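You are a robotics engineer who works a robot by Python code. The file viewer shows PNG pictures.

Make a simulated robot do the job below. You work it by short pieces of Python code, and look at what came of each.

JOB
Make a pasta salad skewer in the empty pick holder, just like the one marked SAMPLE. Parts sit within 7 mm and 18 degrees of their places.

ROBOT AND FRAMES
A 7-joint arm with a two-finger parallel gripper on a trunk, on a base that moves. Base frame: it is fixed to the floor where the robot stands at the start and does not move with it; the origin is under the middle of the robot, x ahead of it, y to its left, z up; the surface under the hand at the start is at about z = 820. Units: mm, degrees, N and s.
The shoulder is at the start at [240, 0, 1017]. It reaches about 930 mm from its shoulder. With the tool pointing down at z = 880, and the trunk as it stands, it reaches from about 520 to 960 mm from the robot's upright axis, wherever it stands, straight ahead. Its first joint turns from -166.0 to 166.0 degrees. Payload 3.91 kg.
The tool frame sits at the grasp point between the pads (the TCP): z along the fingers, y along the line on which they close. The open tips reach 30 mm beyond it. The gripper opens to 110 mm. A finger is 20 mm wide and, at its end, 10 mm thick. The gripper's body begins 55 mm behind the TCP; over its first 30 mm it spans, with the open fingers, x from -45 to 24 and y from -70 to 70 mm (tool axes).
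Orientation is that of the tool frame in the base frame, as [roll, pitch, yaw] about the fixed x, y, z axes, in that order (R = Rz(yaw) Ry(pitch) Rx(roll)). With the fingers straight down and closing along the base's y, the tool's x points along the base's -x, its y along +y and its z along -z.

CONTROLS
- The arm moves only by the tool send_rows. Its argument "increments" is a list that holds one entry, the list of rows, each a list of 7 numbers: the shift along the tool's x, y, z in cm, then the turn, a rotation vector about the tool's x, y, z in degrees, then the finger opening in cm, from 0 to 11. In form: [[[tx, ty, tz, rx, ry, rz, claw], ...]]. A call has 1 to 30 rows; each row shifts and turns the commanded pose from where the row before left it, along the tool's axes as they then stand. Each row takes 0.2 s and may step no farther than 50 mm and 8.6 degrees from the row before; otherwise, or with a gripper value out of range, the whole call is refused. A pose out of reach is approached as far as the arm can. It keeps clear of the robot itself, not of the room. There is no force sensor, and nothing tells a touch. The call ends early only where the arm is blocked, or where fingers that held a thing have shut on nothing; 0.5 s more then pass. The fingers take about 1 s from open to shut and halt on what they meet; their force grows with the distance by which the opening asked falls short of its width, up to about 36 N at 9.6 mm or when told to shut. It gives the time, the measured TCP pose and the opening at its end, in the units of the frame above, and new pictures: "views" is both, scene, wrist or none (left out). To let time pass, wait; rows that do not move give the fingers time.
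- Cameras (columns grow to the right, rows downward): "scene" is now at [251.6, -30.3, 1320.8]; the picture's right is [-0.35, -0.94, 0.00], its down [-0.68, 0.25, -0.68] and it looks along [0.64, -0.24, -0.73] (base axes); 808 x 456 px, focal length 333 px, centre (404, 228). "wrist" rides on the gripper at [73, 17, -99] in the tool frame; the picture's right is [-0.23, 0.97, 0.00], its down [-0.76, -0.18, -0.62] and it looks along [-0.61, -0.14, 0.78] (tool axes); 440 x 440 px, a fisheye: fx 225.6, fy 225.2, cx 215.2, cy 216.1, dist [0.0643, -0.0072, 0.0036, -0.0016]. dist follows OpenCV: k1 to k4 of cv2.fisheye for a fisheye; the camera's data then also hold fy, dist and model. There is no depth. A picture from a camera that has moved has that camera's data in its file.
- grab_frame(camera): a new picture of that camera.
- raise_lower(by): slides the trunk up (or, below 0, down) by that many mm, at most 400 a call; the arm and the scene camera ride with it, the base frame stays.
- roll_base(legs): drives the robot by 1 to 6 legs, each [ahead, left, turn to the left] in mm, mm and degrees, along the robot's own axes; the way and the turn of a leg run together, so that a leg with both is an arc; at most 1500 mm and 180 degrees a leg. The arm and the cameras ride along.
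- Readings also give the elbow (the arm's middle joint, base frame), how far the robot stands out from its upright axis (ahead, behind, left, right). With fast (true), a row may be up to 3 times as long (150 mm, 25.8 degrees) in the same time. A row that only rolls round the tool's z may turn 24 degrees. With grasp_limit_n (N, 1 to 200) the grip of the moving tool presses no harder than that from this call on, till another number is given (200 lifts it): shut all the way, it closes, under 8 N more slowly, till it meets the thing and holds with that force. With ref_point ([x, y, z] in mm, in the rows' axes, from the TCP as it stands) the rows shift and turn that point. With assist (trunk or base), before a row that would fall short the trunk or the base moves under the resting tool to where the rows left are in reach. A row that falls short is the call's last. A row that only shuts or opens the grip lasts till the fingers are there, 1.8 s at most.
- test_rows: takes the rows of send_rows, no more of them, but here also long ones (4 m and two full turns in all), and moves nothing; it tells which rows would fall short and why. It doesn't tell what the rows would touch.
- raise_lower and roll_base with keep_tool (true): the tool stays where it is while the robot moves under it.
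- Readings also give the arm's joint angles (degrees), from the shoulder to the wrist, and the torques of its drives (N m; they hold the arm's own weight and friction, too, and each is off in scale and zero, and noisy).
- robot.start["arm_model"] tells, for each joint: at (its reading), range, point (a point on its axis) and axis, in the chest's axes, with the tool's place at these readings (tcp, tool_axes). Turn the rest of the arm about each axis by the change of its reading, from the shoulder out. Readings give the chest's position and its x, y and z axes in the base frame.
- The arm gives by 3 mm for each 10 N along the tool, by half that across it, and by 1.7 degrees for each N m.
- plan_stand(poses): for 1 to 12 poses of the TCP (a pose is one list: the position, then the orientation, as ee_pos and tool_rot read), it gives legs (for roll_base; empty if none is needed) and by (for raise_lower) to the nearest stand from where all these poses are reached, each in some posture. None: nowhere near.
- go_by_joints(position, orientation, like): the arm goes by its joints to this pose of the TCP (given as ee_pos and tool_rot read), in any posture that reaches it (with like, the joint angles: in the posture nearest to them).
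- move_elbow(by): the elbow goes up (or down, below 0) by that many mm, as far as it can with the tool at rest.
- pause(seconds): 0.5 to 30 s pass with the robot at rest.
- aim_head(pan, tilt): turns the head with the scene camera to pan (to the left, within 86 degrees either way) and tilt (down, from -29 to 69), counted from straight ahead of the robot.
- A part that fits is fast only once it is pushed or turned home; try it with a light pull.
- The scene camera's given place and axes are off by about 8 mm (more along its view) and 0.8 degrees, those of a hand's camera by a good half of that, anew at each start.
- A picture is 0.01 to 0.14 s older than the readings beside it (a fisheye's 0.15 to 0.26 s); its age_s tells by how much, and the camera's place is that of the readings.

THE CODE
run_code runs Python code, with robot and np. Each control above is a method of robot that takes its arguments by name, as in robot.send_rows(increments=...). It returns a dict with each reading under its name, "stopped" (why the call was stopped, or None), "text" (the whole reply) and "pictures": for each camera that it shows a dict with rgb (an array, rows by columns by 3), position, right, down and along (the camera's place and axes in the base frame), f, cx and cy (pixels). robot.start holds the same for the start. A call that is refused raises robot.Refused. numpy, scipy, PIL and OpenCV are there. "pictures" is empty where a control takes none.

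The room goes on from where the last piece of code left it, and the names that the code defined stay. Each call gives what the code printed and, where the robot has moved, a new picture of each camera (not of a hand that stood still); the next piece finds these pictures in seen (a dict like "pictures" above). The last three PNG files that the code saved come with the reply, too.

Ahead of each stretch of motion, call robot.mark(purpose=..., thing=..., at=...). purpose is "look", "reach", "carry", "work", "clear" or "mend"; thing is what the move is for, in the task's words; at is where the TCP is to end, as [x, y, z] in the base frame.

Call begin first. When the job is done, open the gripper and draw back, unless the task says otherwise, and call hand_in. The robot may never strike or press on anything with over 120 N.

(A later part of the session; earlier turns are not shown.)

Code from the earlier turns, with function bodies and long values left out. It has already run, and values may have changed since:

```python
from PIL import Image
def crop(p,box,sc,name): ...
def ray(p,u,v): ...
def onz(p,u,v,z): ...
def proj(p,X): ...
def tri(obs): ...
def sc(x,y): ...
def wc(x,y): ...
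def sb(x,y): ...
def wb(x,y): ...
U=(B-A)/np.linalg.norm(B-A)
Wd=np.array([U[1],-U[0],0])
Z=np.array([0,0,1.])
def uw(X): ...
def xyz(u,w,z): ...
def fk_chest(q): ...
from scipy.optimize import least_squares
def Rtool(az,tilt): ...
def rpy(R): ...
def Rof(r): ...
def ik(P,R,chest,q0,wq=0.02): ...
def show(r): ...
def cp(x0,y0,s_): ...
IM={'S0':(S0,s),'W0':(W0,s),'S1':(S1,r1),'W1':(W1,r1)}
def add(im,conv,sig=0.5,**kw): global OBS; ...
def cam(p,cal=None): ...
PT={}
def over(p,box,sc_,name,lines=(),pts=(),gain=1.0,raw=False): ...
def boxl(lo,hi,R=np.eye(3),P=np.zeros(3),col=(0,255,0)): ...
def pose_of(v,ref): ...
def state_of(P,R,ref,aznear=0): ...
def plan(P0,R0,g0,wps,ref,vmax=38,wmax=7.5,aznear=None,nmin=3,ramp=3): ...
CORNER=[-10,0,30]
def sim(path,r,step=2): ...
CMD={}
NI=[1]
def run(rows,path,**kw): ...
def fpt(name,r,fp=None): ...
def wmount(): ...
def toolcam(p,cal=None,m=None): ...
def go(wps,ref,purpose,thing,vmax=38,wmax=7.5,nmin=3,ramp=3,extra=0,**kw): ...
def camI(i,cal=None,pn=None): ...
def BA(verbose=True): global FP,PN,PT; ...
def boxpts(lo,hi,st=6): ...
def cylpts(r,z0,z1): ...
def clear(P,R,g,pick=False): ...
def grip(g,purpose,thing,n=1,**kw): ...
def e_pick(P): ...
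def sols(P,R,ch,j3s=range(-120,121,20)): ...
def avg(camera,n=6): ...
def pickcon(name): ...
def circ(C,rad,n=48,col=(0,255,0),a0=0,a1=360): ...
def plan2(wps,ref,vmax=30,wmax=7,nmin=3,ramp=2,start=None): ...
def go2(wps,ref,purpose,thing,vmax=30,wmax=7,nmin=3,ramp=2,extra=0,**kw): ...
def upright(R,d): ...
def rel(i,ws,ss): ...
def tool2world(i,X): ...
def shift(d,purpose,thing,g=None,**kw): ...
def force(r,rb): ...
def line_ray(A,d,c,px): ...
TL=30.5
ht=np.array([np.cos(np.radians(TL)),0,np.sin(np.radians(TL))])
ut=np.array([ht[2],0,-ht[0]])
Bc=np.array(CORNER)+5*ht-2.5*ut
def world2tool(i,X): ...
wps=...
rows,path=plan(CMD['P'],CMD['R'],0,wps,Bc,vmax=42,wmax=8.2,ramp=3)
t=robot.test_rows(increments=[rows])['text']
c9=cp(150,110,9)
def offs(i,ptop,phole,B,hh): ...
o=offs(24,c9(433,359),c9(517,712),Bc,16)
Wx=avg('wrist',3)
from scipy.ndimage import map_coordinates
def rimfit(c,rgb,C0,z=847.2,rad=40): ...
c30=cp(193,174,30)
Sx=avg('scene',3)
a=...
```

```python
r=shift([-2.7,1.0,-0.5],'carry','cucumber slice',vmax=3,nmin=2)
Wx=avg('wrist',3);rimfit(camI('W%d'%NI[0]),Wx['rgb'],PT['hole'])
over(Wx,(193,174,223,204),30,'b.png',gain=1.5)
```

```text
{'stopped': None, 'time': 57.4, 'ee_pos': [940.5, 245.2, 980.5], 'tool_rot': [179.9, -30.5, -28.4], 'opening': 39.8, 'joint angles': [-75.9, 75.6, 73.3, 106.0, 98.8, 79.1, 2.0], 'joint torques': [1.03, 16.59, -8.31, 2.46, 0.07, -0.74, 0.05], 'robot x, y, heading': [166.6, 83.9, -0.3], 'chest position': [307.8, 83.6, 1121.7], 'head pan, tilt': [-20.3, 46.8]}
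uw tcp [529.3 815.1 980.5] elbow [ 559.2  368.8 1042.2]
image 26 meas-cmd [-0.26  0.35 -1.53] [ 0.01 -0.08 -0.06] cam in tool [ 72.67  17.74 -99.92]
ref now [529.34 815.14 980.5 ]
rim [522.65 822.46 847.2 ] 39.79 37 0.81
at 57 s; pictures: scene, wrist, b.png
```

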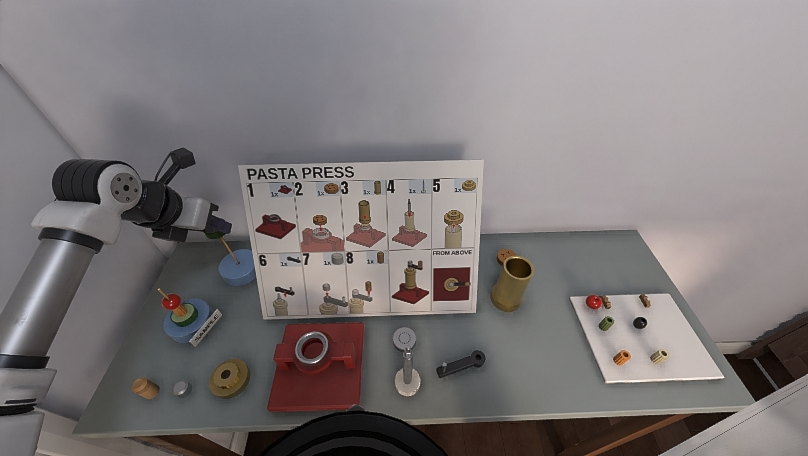

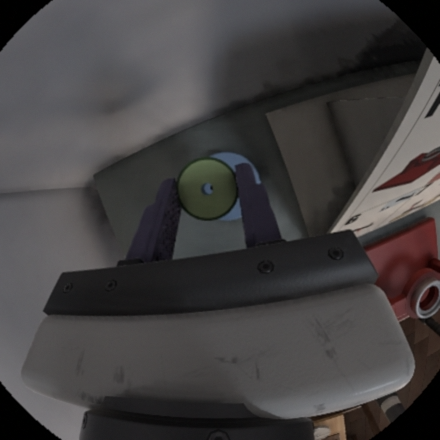

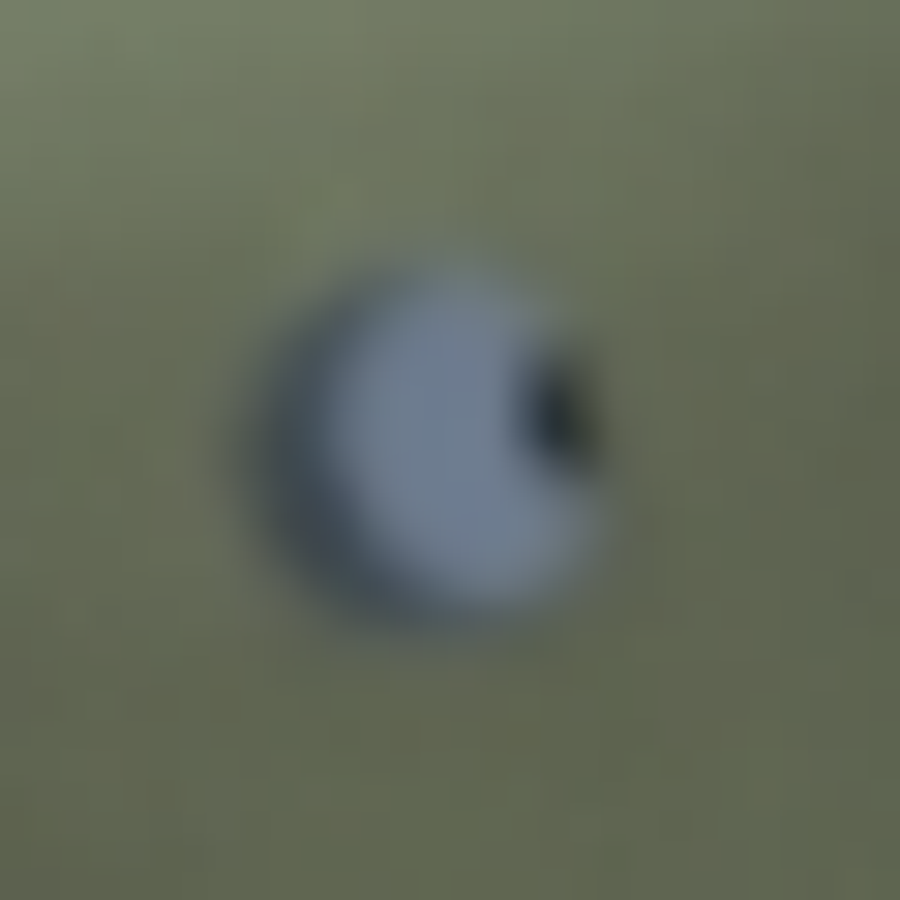

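```python
rb=r
o=offs(26,c30(585,405),c30(428,445),Bc,16)
r=shift([[o[0],o[1],-1],[o[0],o[1],-13]],'work','cucumber slice',vmax=2.5)
print('force',force(r,rb))
Wx=avg('wrist',3);rimfit(camI('W%d'%NI[0]),Wx['rgb'],PT['hole']);print(uw(tool2world('W%d'%NI[0],Bc)))
over(Wx,(193,174,223,204),30,'b.png',gain=1.5)
```

```text
top [525.46 825.05 945.2 ] hole bottom [526.5  825.05 948.13] B [526.71 825.39 948.13] off [-1.04 -0.   -2.93]
{'stopped': None, 'time': 59.0, 'ee_pos': [939.4, 243.7, 968.3], 'tool_rot': [179.9, -30.5, -28.4], 'opening': 39.8, 'joint angles': [-76.2, 74.6, 74.5, 106.3, 100.0, 78.2, 2.1], 'joint torques': [0.66, 16.18, -8.47, 2.53, -0.03, -0.76, 0.14], 'robot x, y, heading': [166.6, 83.9, -0.3], 'chest position': [307.9, 83.5, 1121.7], 'head pan, tilt': [-20.3, 46.8]}
uw tcp [527.6 814.6 968.3] elbow [ 560.9  367.2 1035.8]
image 27 meas-cmd [-0.99 -0.22 -0.73] [ 0.01 -0.08 -0.06] cam in tool [ 74.03  17.22 -98.3 ]
ref now [527.57 814.57 968.3 ]
force [ 0.1  0.7 -0. ]
rim [523.61 823.62 847.2 ] 39.81 34 0.86
[525.2 826.9 935.2]
at 59 s; pictures: scene, wrist, b.png
```

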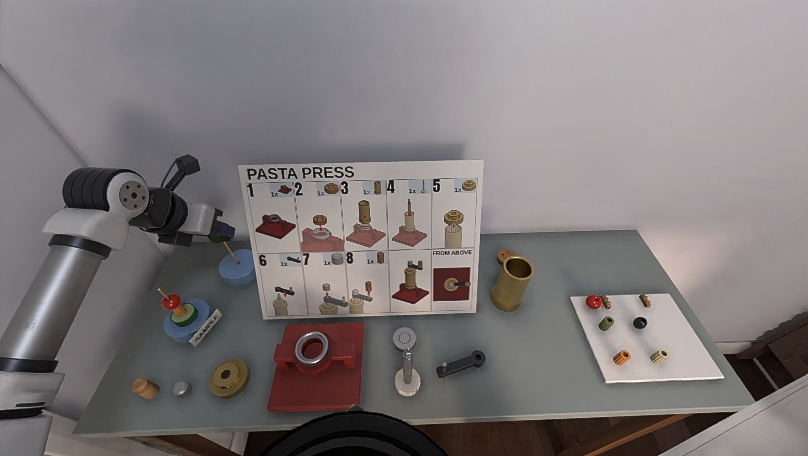

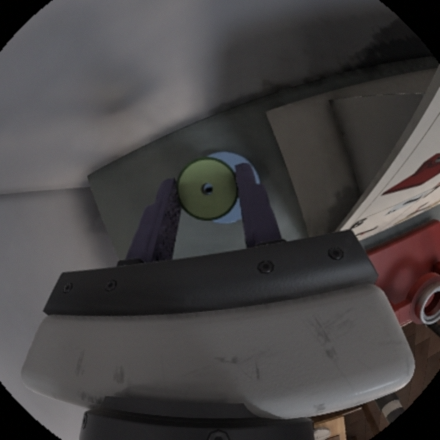

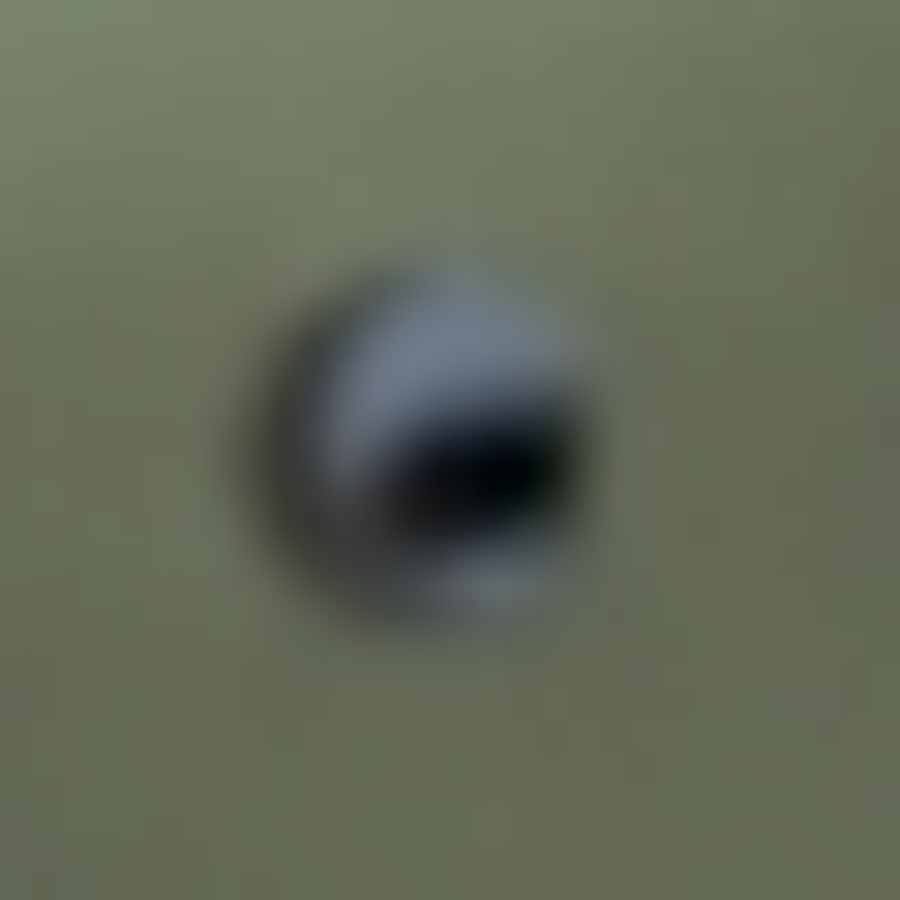

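```python
rb=r
r=shift([[-1.4,-2.4,-72],[-1.6,-2.8,-89.5]],'work','cucumber slice',vmax=11,ramp=4)
print('force',force(r,rb))
Wx=avg('wrist',2);rimfit(camI('W%d'%NI[0]),Wx['rgb'],PT['hole']);print(uw(tool2world('W%d'%NI[0],Bc)))
over(Wx,(130,120,290,260),7,'a.png',gain=1.5)
over(avg('scene',2),(195,210,270,295),12,'b.png',gain=1.4,pts=circ(PT['hole'],40)+circ(PT['hole'],21,24))
```

```text
{'stopped': None, 'time': 61.7, 'ee_pos': [936.1, 242.7, 880.0], 'tool_rot': [-180.0, -30.6, -28.5], 'opening': 39.8, 'joint angles': [-78.9, 66.5, 82.3, 106.1, 108.2, 72.7, 5.3], 'joint torques': [0.19, 13.73, -5.75, 3.58, -0.04, -0.14, 0.11], 'robot x, y, heading': [166.6, 83.9, -0.3], 'chest position': [308.1, 84.5, 1127.1], 'head pan, tilt': [-20.3, 46.8]}
uw tcp [525.6 811.8 880. ] elbow [542.9 355.  989.7]
image 28 meas-cmd [-1.38 -0.24  0.47] [-0.1  -0.02 -0.11] cam in tool [ 73.72  17.22 -98.02]
ref now [525.58 811.76 880.  ]
force [3.1 4.  3.7]
rim [522.32 822.98 847.2 ] 39.79 78 0.43
[523.1 823.9 846.5]
at 62 s; pictures: scene, wrist, a.png, b.png
```

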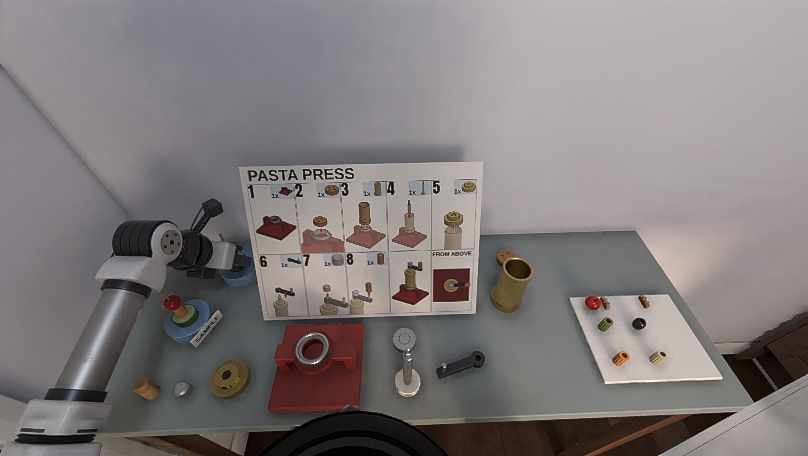

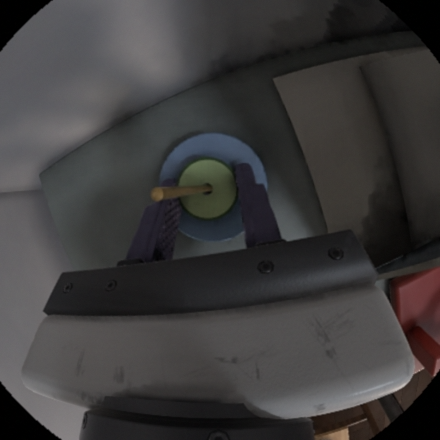

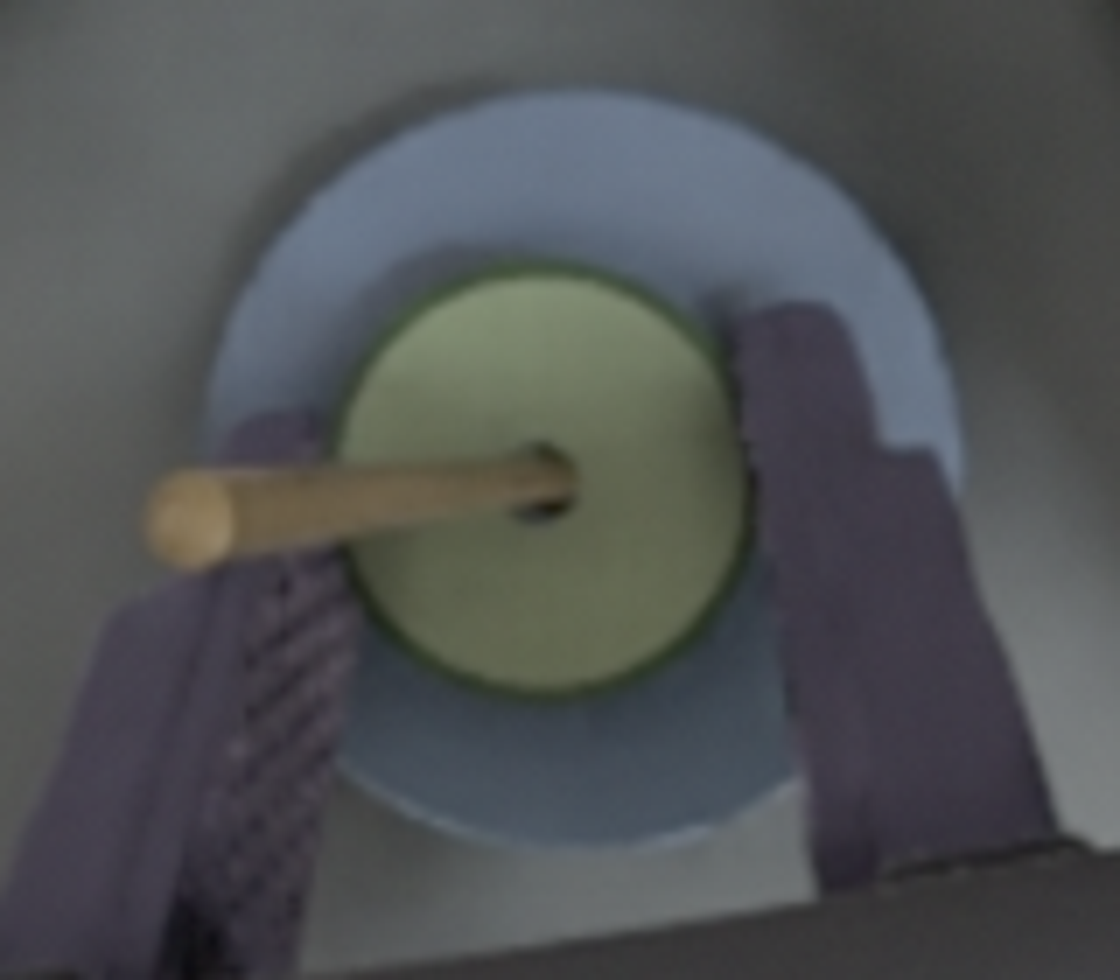

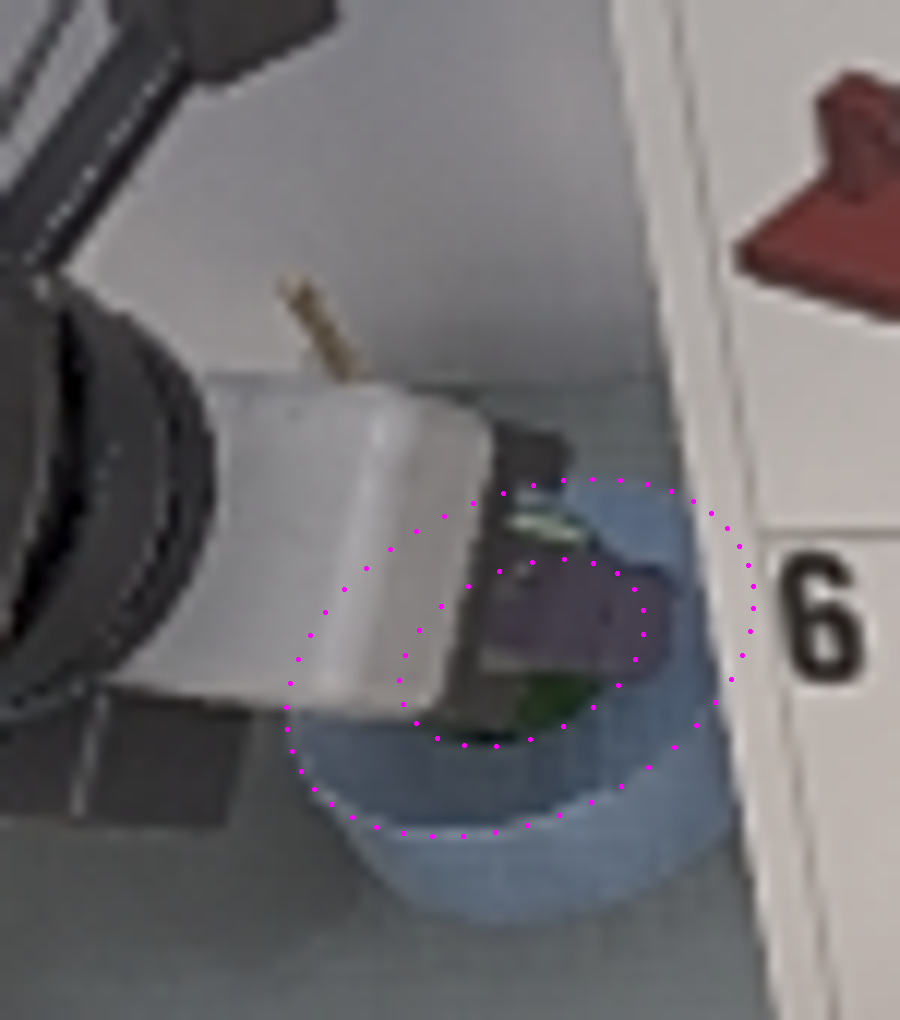

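```python
Bp=np.array(CORNER)+5*ht-7*ut
st=state_of(CMD['P'],CMD['R'],Bp,350);print(st)
wps=[[st[0]+1,st[1]-8,900,350,TL,52],[518,790,985,349,TL,50],[440,755,1028,347,28,46],[190,732,1058,338,22,40],[-90,650,985,328,27,34],[-208.3,588.3,874,325,TL,34]]
rows,path=plan(CMD['P'],CMD['R'],52,wps,Bp,vmax=44,wmax=8.2,ramp=3)
t=robot.test_rows(increments=[rows])['text'];cl=[min(min(v) for v in clear(P,R,g_,True).values()) for P,R,g_ in path];print(len(rows),t,cl)
if t.startswith('every') and min(cl)>=15:
    r=grip(52,'clear','cucumber slice')
    robot.mark(purpose='reach',thing='orange pasta',at=[round(float(a),1) for a in path[-1][0]])
    r=run(rows,path);k='W%d'%NI[0]
    over(IM[k][0],(60,40,340,300),4,'a.png',pts=[PT[k] for k in('orange','cream','green','tomh','tom','olh','tFR','tBR','tBL','tFL')])
    over(avg('scene',3),(150,220,270,350),8,'b.png',gain=1.4)
```

```text
[524.9 823.4 841.6 350.   30.5]
25 every row is in reach [21, 23, 24, 29, 31, 48, 54, 60, 65, 69, 73, 76, 81, 85, 90, 95, 100, 106, 124, 149, 172, 194, 213, 227, 231]
{'stopped': None, 'time': 62.5, 'ee_pos': [936.8, 243.7, 879.3], 'tool_rot': [-180.0, -30.7, -28.5], 'opening': 51.6, 'joint angles': [-79.1, 66.4, 82.4, 106.1, 108.4, 72.6, 5.4], 'joint torques': [0.63, 14.81, -7.59, 3.3, -0.11, -0.55, 0.1], 'robot x, y, heading': [166.6, 83.9, -0.3], 'chest position': [308.2, 84.5, 1127.0], 'head pan, tilt': [-20.3, 46.8]}
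uw tcp [526.8 812.1 879.3] elbow [540.1 357.7 985.7]
image 29 meas-cmd [-0.21  0.11 -0.23] [-0.2  -0.03 -0.11] cam in tool [ 73.53  17.87 -98.81]
{'stopped': None, 'time': 68.0, 'ee_pos': [485.3, -375.7, 911.6], 'tool_rot': [179.8, -30.4, -53.1], 'opening': 33.6, 'joint angles': [24.9, 99.3, 100.9, 128.2, 119.6, 82.1, -105.1], 'joint torques': [0.19, 14.23, -7.86, 0.48, 0.56, -0.04, 0.14], 'robot x, y, heading': [166.6, 83.9, -0.3], 'chest position': [308.9, 84.2, 1124.4], 'head pan, tilt': [-20.3, 46.8]}
uw tcp [-203.4  579.   911.6] elbow [ 131.6  709.6 1176.3]
image 30 meas-cmd [-1.8   0.24 -0.32] [ 0.18 -0.08  0.19] cam in tool [ 73.88  15.93 -97.35]
at 68 s; pictures: scene, wrist, a.png, b.png
```

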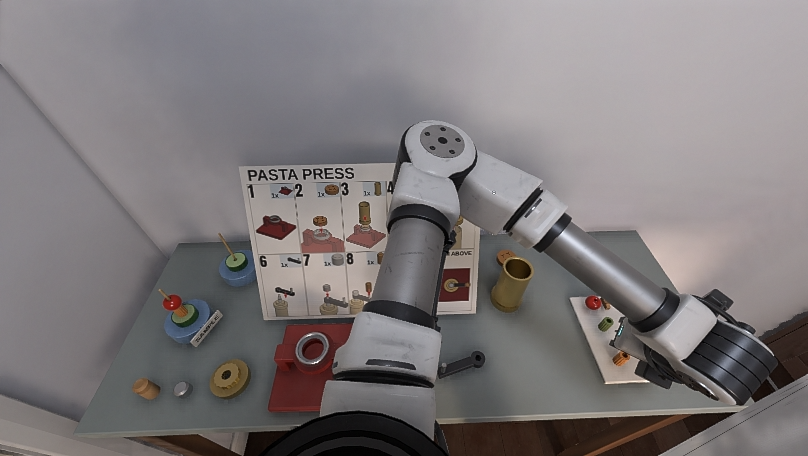

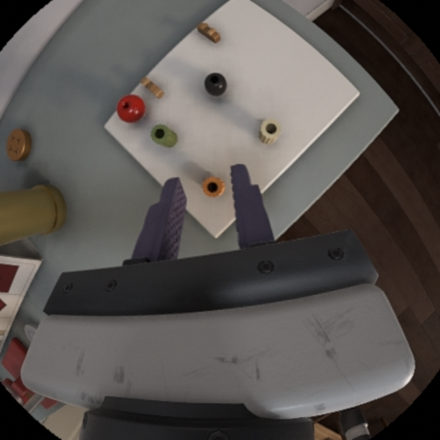

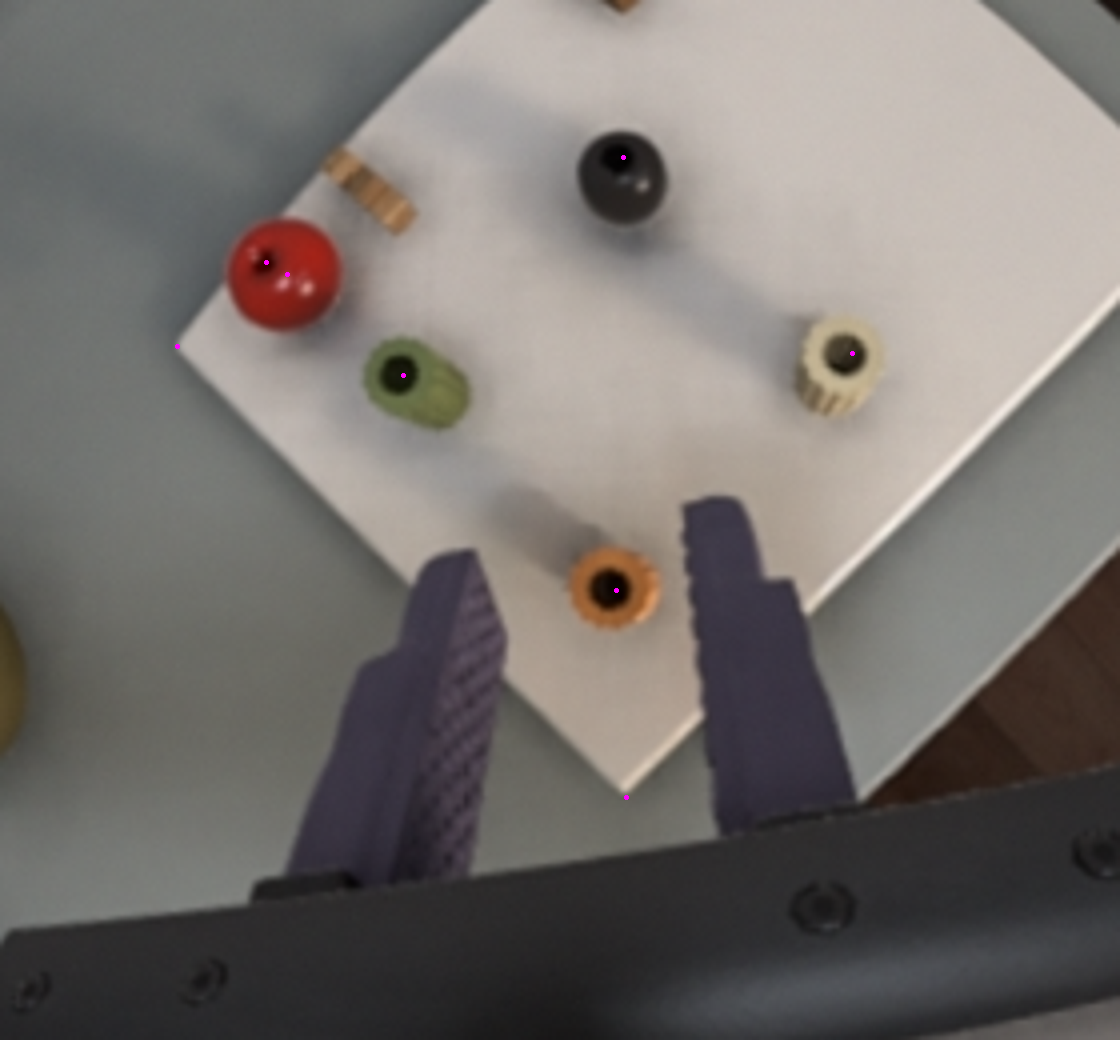

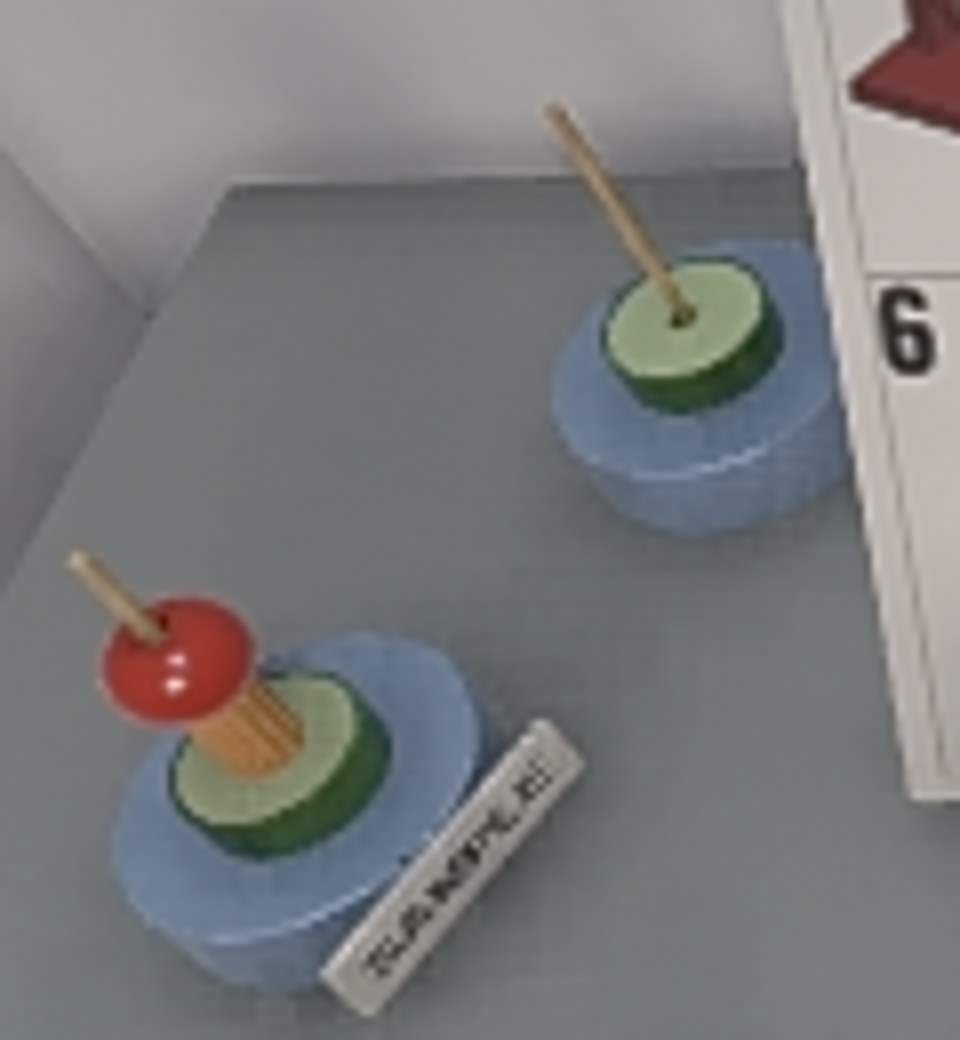

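```python
k='W%d'%NI[0];c4=cp(60,40,4)
add(k,c4,orange=(609,588),cream=(846,355),green=(398,374),olh=(618,158),tom=(284,274),tomh=(263,262),tBL=(177,346),tFL=(625,794))
off=uw(onz(camI(k),*c4(609,588),855.8)-tool2world(k,Bp));print(off)
r=go([[-208.3+off[0],588.3+off[1],828.2,325,TL,34]],Bp,'reach','orange pasta',vmax=14,ramp=2);k='W%d'%NI[0]
over(IM[k][0],(150,130,270,250),9,'a.png',pts=[tool2world(k,Bp+28.4*ut)]);print(uw(tool2world(k,Bp)))
```

```text
[  0.9   1.  -17.3]
{'stopped': None, 'time': 69.3, 'ee_pos': [485.6, -372.3, 865.9], 'tool_rot': [179.8, -30.3, -53.2], 'opening': 33.6, 'joint angles': [25.9, 95.5, 106.7, 127.2, 126.1, 80.5, -107.1], 'joint torques': [0.15, 14.48, -7.71, 1.22, 0.59, 0.03, 0.08], 'robot x, y, heading': [166.6, 83.9, -0.3], 'chest position': [308.8, 84.1, 1124.4], 'head pan, tilt': [-20.3, 46.8]}
uw tcp [-200.1  578.2  865.9] elbow [ 125.4  712.  1150. ]
image 31 meas-cmd [ 0.67 -1.57 -0.22] [ 0.26 -0.03  0.09] cam in tool [ 73.3   16.98 -97.83]
ref now [-206.79  587.59  827.94  325.09   30.3 ]
[-206.9  587.8  827.5]
at 69 s; pictures: scene, wrist, a.png
```

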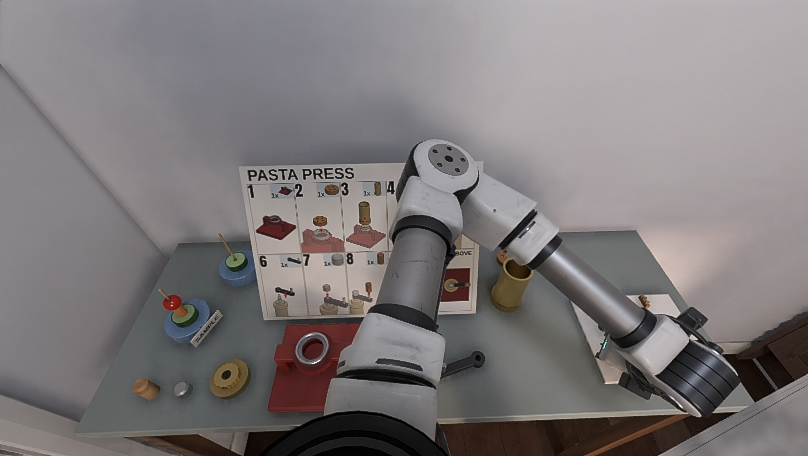

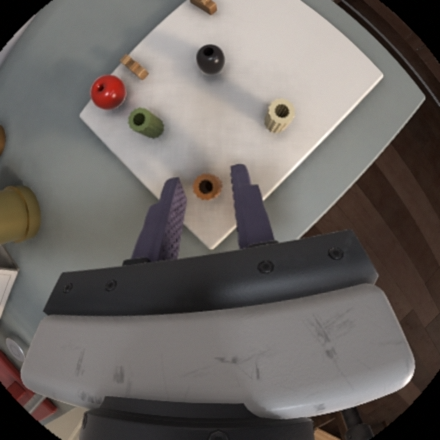

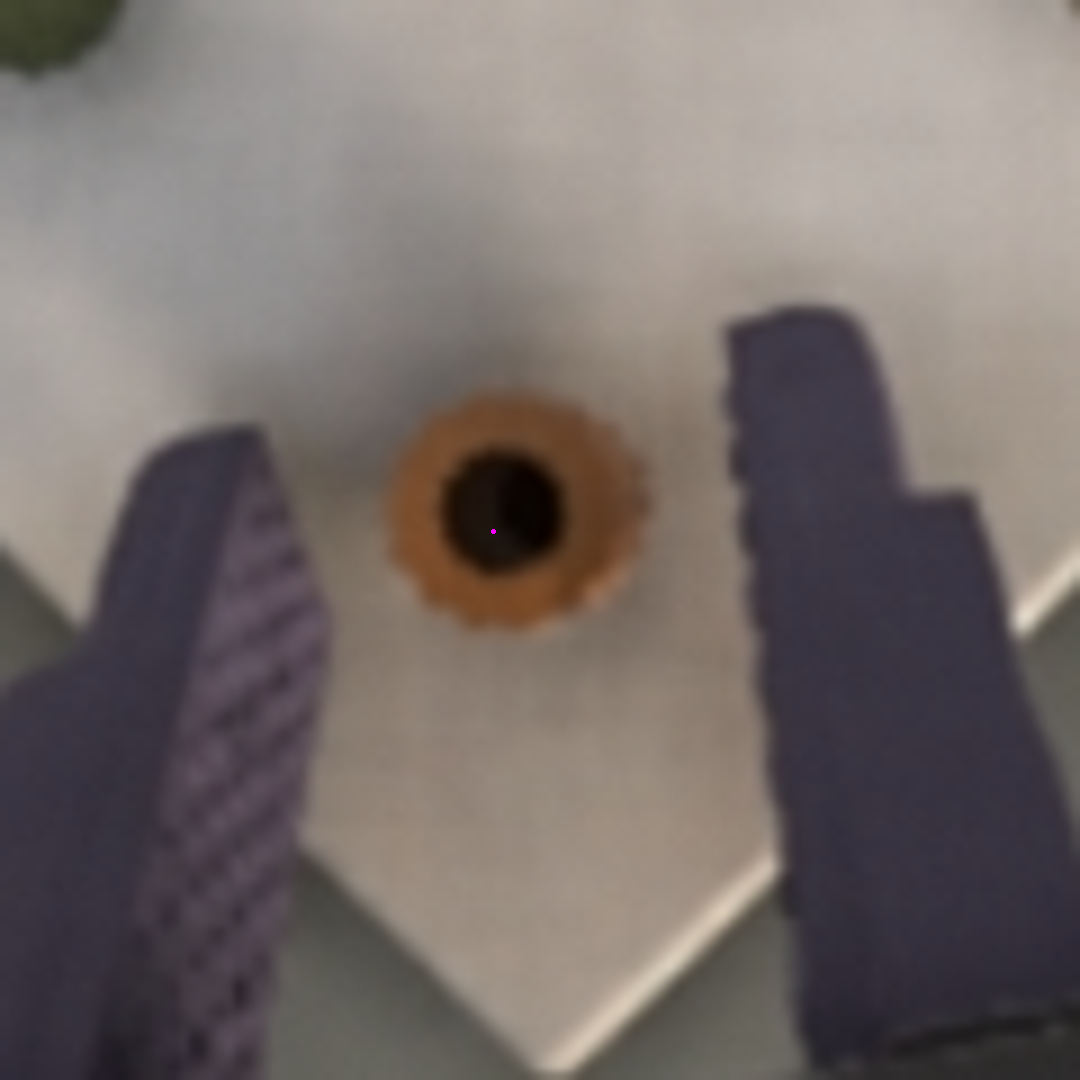

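```python
r=grip(0,'reach','orange pasta',grasp_limit_n=10);k='W%d'%NI[0]
over(IM[k][0],(150,130,270,250),9,'a.png',pts=[tool2world(k,Bp+28.4*ut)])
wps=[[-205,590,868,325,TL,0],[-90,650,985,328,27,0],[190,732,1058,338,22,0],[455,760,1020,347,28,0],[529,805,957,350,TL,0]]
rows,path=plan(CMD['P'],CMD['R'],0,wps,Bp,vmax=42,wmax=8.2,ramp=3)
t=robot.test_rows(increments=[rows])['text'];cl=[min(min(v) for v in clear(P,R,17,True).values()) for P,R,g_ in path];print(len(rows),t,cl)
if t.startswith('every') and 12<r['opening']<18.5 and min(cl)>20:
    robot.mark(purpose='carry',thing='orange pasta',at=[round(float(a),1) for a in path[-1][0]])
    r=run(rows,path);k='W%d'%NI[0]
    Wx=avg('wrist',3);RC=rimfit(camI(k),Wx['rgb'],PT['hole'])
    over(Wx,(170,130,260,220),12,'b.png',gain=1.4)
    over(avg('scene',3),(175,190,270,295),10,'c.png',gain=1.4)
```

```text
{'stopped': None, 'time': 71.1, 'ee_pos': [485.7, -372.3, 865.9], 'tool_rot': [179.8, -30.3, -53.2], 'opening': 16.4, 'joint angles': [25.9, 95.5, 106.7, 127.2, 126.1, 80.5, -107.1], 'joint torques': [0.62, 14.27, -7.63, 1.02, 0.55, 0.06, 0.09], 'robot x, y, heading': [166.6, 83.9, -0.3], 'chest position': [308.8, 84.2, 1124.4], 'head pan, tilt': [-20.3, 46.8]}
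uw tcp [-200.1  578.3  865.9] elbow [ 125.4  712.  1150. ]
image 32 meas-cmd [ 0.7  -1.47 -0.22] [ 0.26 -0.03  0.09] cam in tool [ 73.35  16.98 -97.92]
24 every row is in reach [216, 225, 224, 207, 185, 162, 137, 117, 105, 101, 96, 92, 87, 82, 77, 73, 69, 64, 57, 49, 39, 33, 41, 33]
{'stopped': None, 'time': 76.3, 'ee_pos': [918.8, 251.9, 993.2], 'tool_rot': [-179.8, -30.3, -28.5], 'opening': 16.3, 'joint angles': [-78.0, 73.2, 70.4, 109.3, 99.5, 83.2, 2.0], 'joint torques': [1.01, 15.48, -7.71, 2.73, 0.03, -0.71, 0.04], 'robot x, y, heading': [166.6, 83.9, -0.3], 'chest position': [309.0, 83.9, 1125.3], 'head pan, tilt': [-20.3, 46.8]}
uw tcp [528.9 792.4 993.2] elbow [ 557.4  354.4 1035.2]
image 33 meas-cmd [-2.16 -1.13 -1.72] [ 0.17  0.2  -0.01] cam in tool [ 74.14  16.44 -98.5 ]
rim [524.97 824.54 847.2 ] 39.9 79 0.18
at 76 s; pictures: scene, wrist, a.png, b.png, c.png
```

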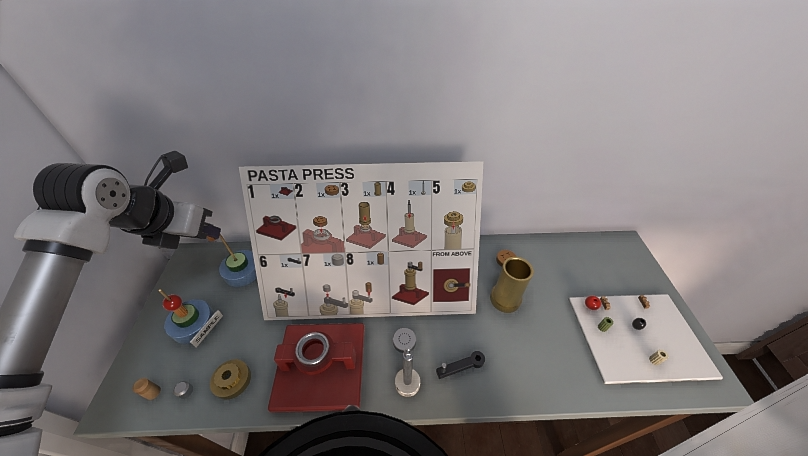

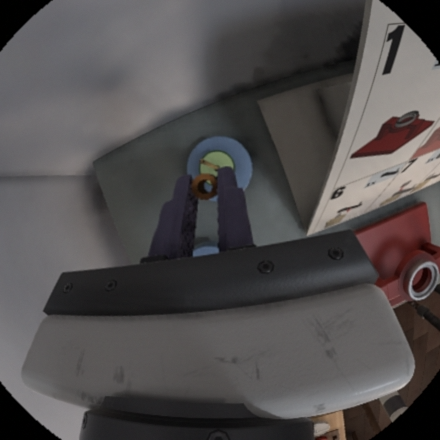

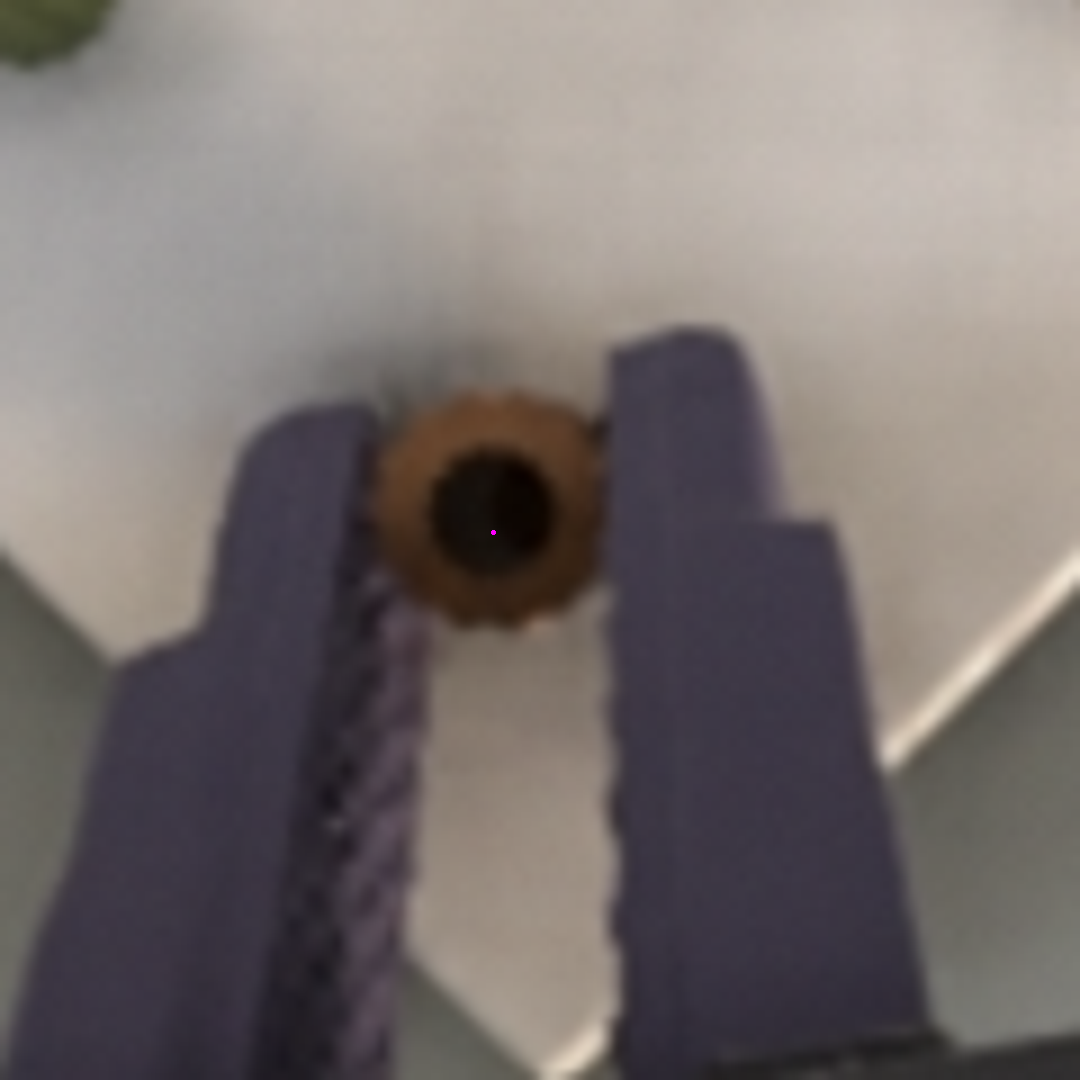

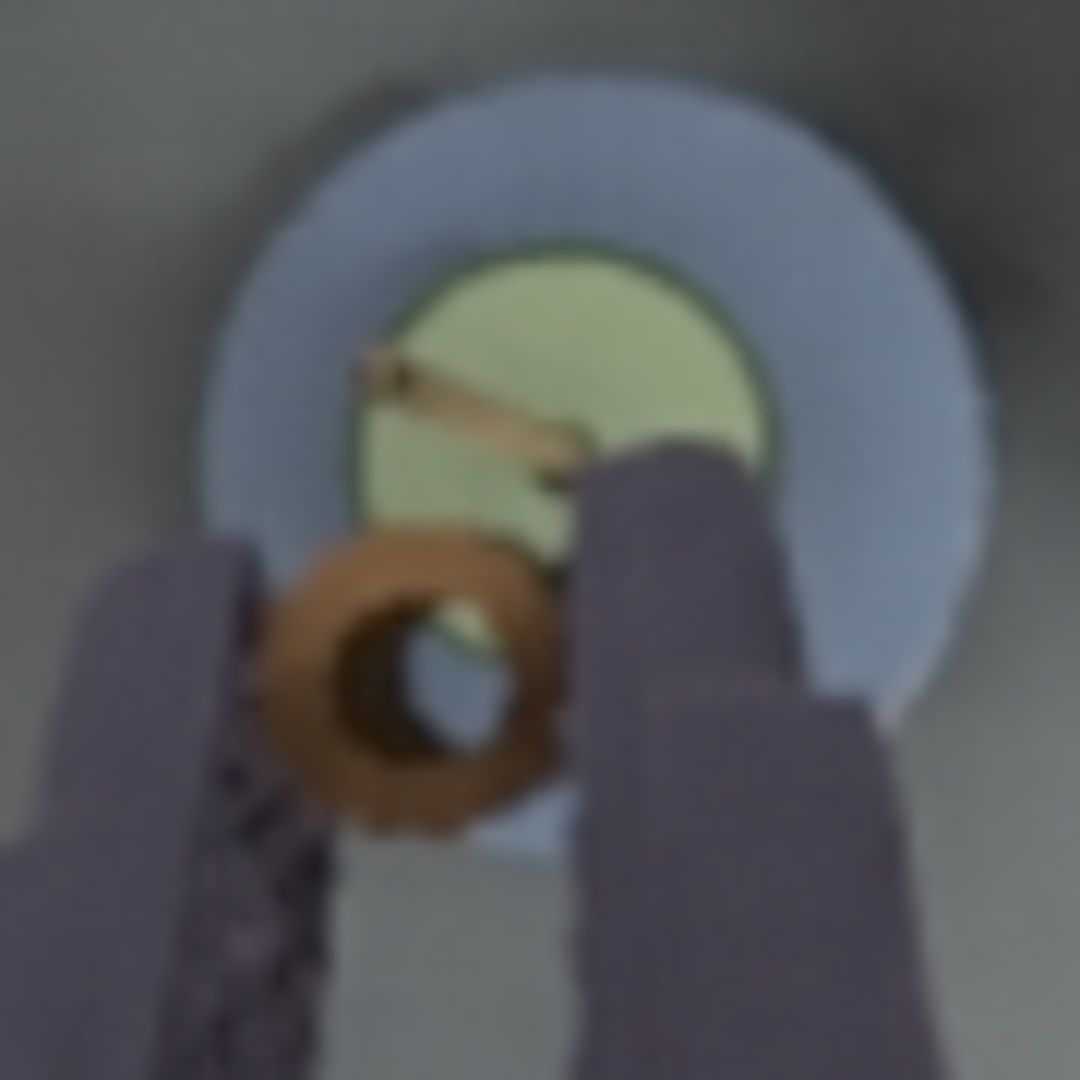

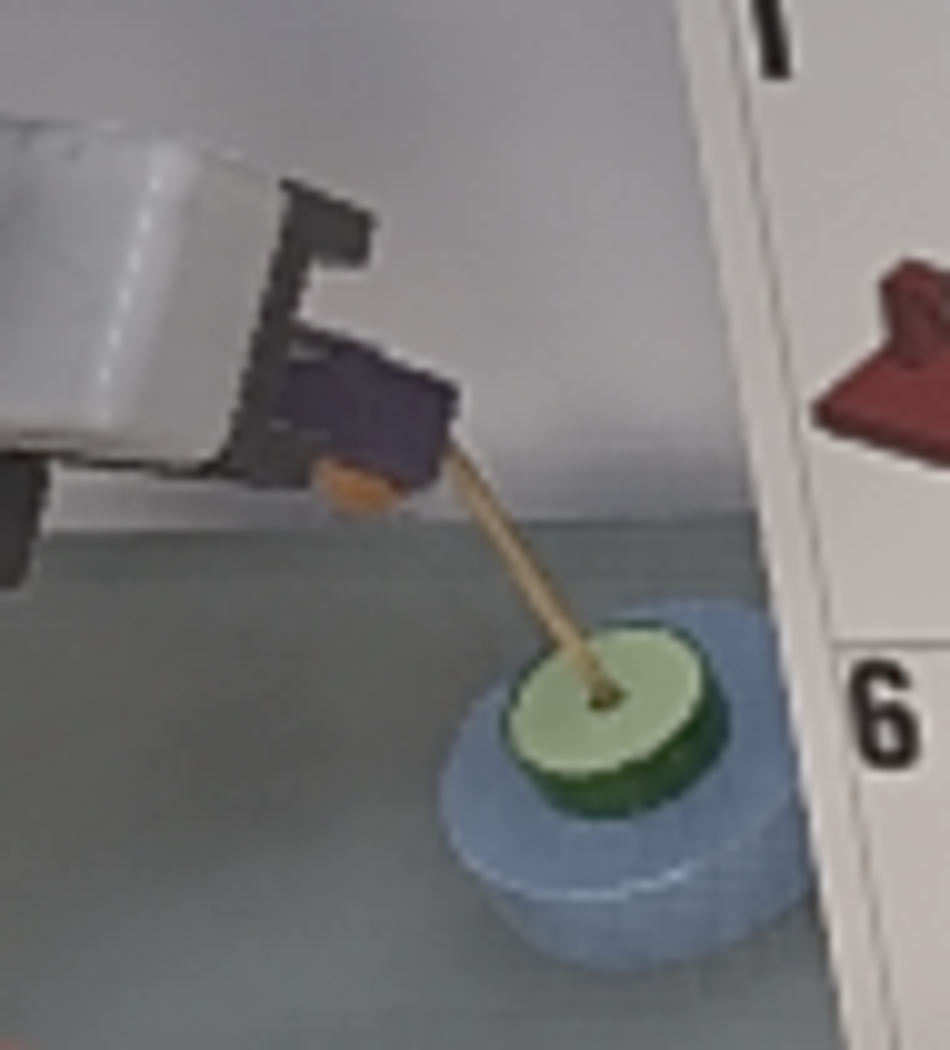

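```python
c12=cp(170,130,12)
o=offs(33,c12(384,370),c12(421,680),Bp,28.4)
st=state_of(CMD['P'],CMD['R'],Bp,350)
T=uw(onz(camI('W33'),*c12(384,370),945.2));lean=T[:2]-uw(RC)[:2];ho=(T-o-uw(tool2world('W33',Bp)))[:2]
ab=np.array([524.8,823.1])+lean-ho;re=st[:2]+o[:2];print('lean',lean,'abs',ab,'rel',re)
tg=.55*ab+.45*re;d=tg-st[:2]
r=shift([[d[0]*.8,d[1]*.8,-3],[d[0],d[1],949.7-st[2]]],'carry','orange pasta',vmax=8)
Wx=avg('wrist',3);RC=rimfit(camI('W%d'%NI[0]),Wx['rgb'],PT['hole']);k='W%d'%NI[0]
over(Wx,(188,169,224,205),26,'b.png',gain=1.5,pts=[xyz(*(uw(RC)[:2]+lean),945.2)])
```

```text
top [527.63 827.   945.2 ] hole bottom [526.47 805.89 955.8 ] B [527.28 804.49 955.8 ] off [  1.16  21.11 -10.6 ]
lean [2.7 2.5] abs [528.3 824.2] rel [530.2 826.1]
{'stopped': None, 'time': 78.0, 'ee_pos': [938.6, 247.1, 986.9], 'tool_rot': [-179.8, -30.3, -28.5], 'opening': 16.3, 'joint angles': [-75.1, 73.5, 71.0, 105.9, 100.5, 81.9, 2.4], 'joint torques': [0.37, 16.13, -8.08, 2.82, -0.04, -0.65, 0.08], 'robot x, y, heading': [166.6, 83.9, -0.3], 'chest position': [309.0, 84.0, 1125.3], 'head pan, tilt': [-20.3, 46.8]}
uw tcp [530.5 812.7 986.9] elbow [ 562.3  374.1 1034.9]
image 34 meas-cmd [-0.59 -0.86 -0.72] [ 0.17  0.2  -0.01] cam in tool [ 74.92  16.73 -98.39]
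ref now [530.55 812.74 986.9 ]
rim [523.54 823.58 847.2 ] 39.89 81 0.22
at 78 s; pictures: scene, wrist, b.png
```

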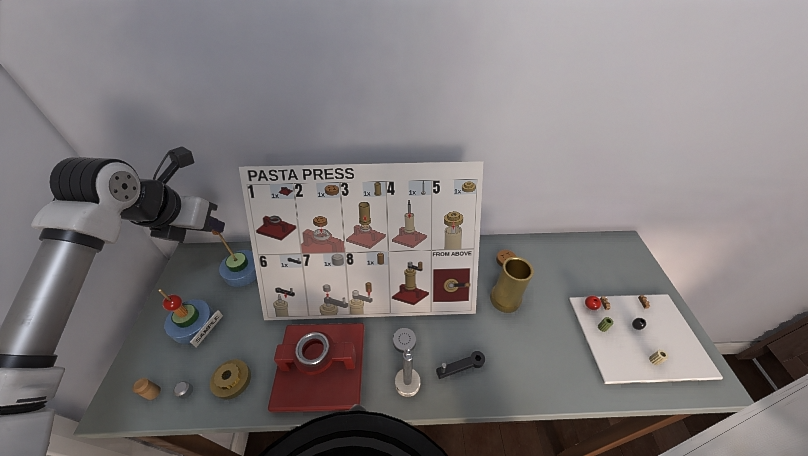

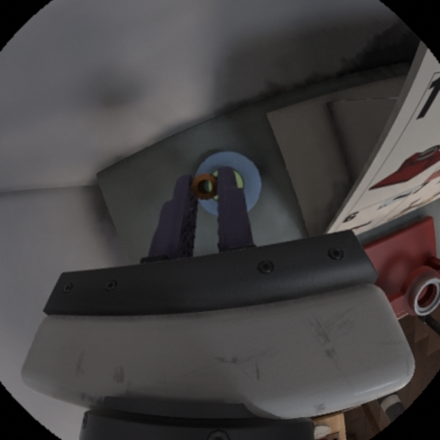

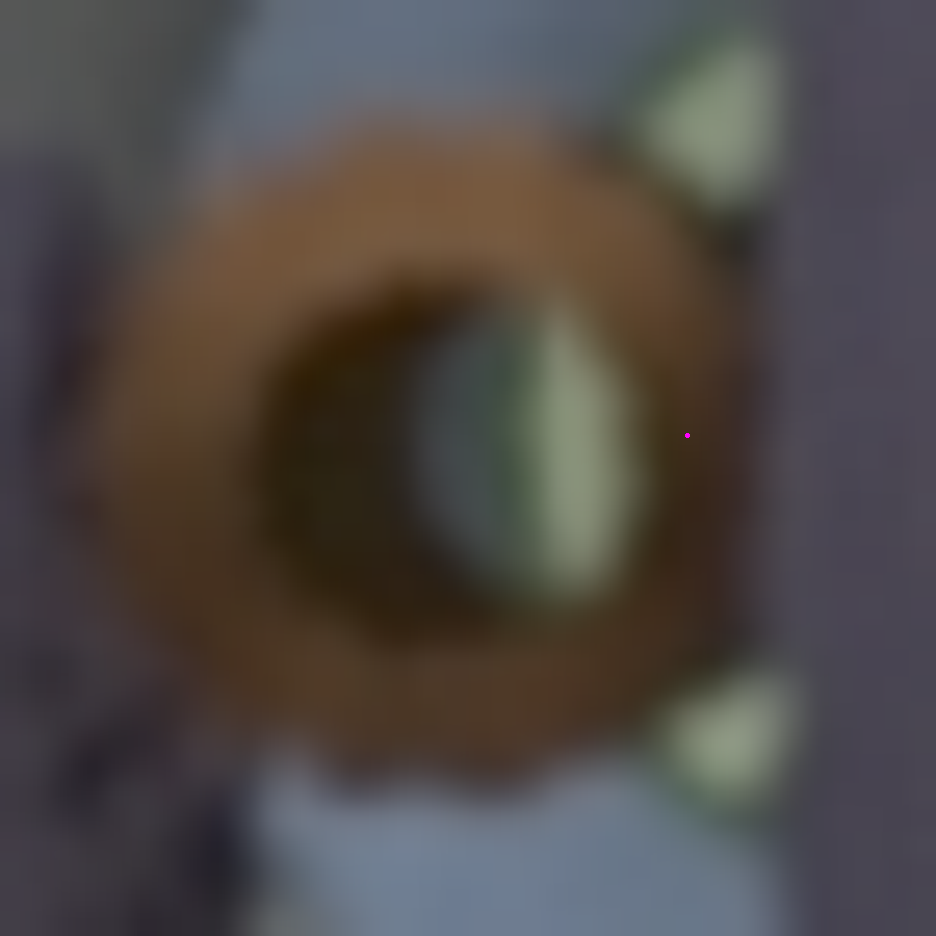

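```python
c26=cp(188,169,26)
o=offs(34,c26(700,420),c26(442,458),Bp,28.4);offs(34,c26(700,420),c26(565,448),Bp,0)
r=shift([o[0]-1.4,o[1]*.7,-1],'carry','orange pasta',vmax=3,nmin=2);k='W%d'%NI[0]
Wx=avg('wrist',3);RC=rimfit(camI(k),Wx['rgb'],PT['hole'])
over(Wx,(188,169,224,205),26,'b.png',gain=1.5,pts=[xyz(*(uw(RC)[:2]+lean),945.2)])
```

```text
top [525.7  826.34 945.2 ] hole bottom [527.75 826.9  949.77] B [528.51 825.41 949.77] off [-2.05 -0.56 -4.57]
top [525.7  826.34 945.2 ] hole bottom [529.02 826.88 949.77] B [528.51 825.41 949.77] off [-3.32 -0.55 -4.57]
{'stopped': None, 'time': 78.9, 'ee_pos': [937.8, 243.7, 985.0], 'tool_rot': [-179.8, -30.3, -28.5], 'opening': 16.3, 'joint angles': [-75.2, 73.3, 71.2, 106.5, 100.8, 81.8, 1.9], 'joint torques': [0.43, 16.04, -8.12, 2.94, 0.06, -0.69, 0.05], 'robot x, y, heading': [166.6, 83.9, -0.3], 'chest position': [309.0, 84.0, 1125.3], 'head pan, tilt': [-20.3, 46.8]}
uw tcp [527.1 813.1 985. ] elbow [ 554.6  374.  1032.1]
image 35 meas-cmd [-0.61 -0.16 -1.62] [ 0.17  0.2  -0.01] cam in tool [ 73.98  17.13 -99.06]
ref now [527.07 813.06 985.  ]
rim [522.65 822.69 847.2 ] 39.78 80 0.3
at 79 s; pictures: scene, wrist, b.png
```

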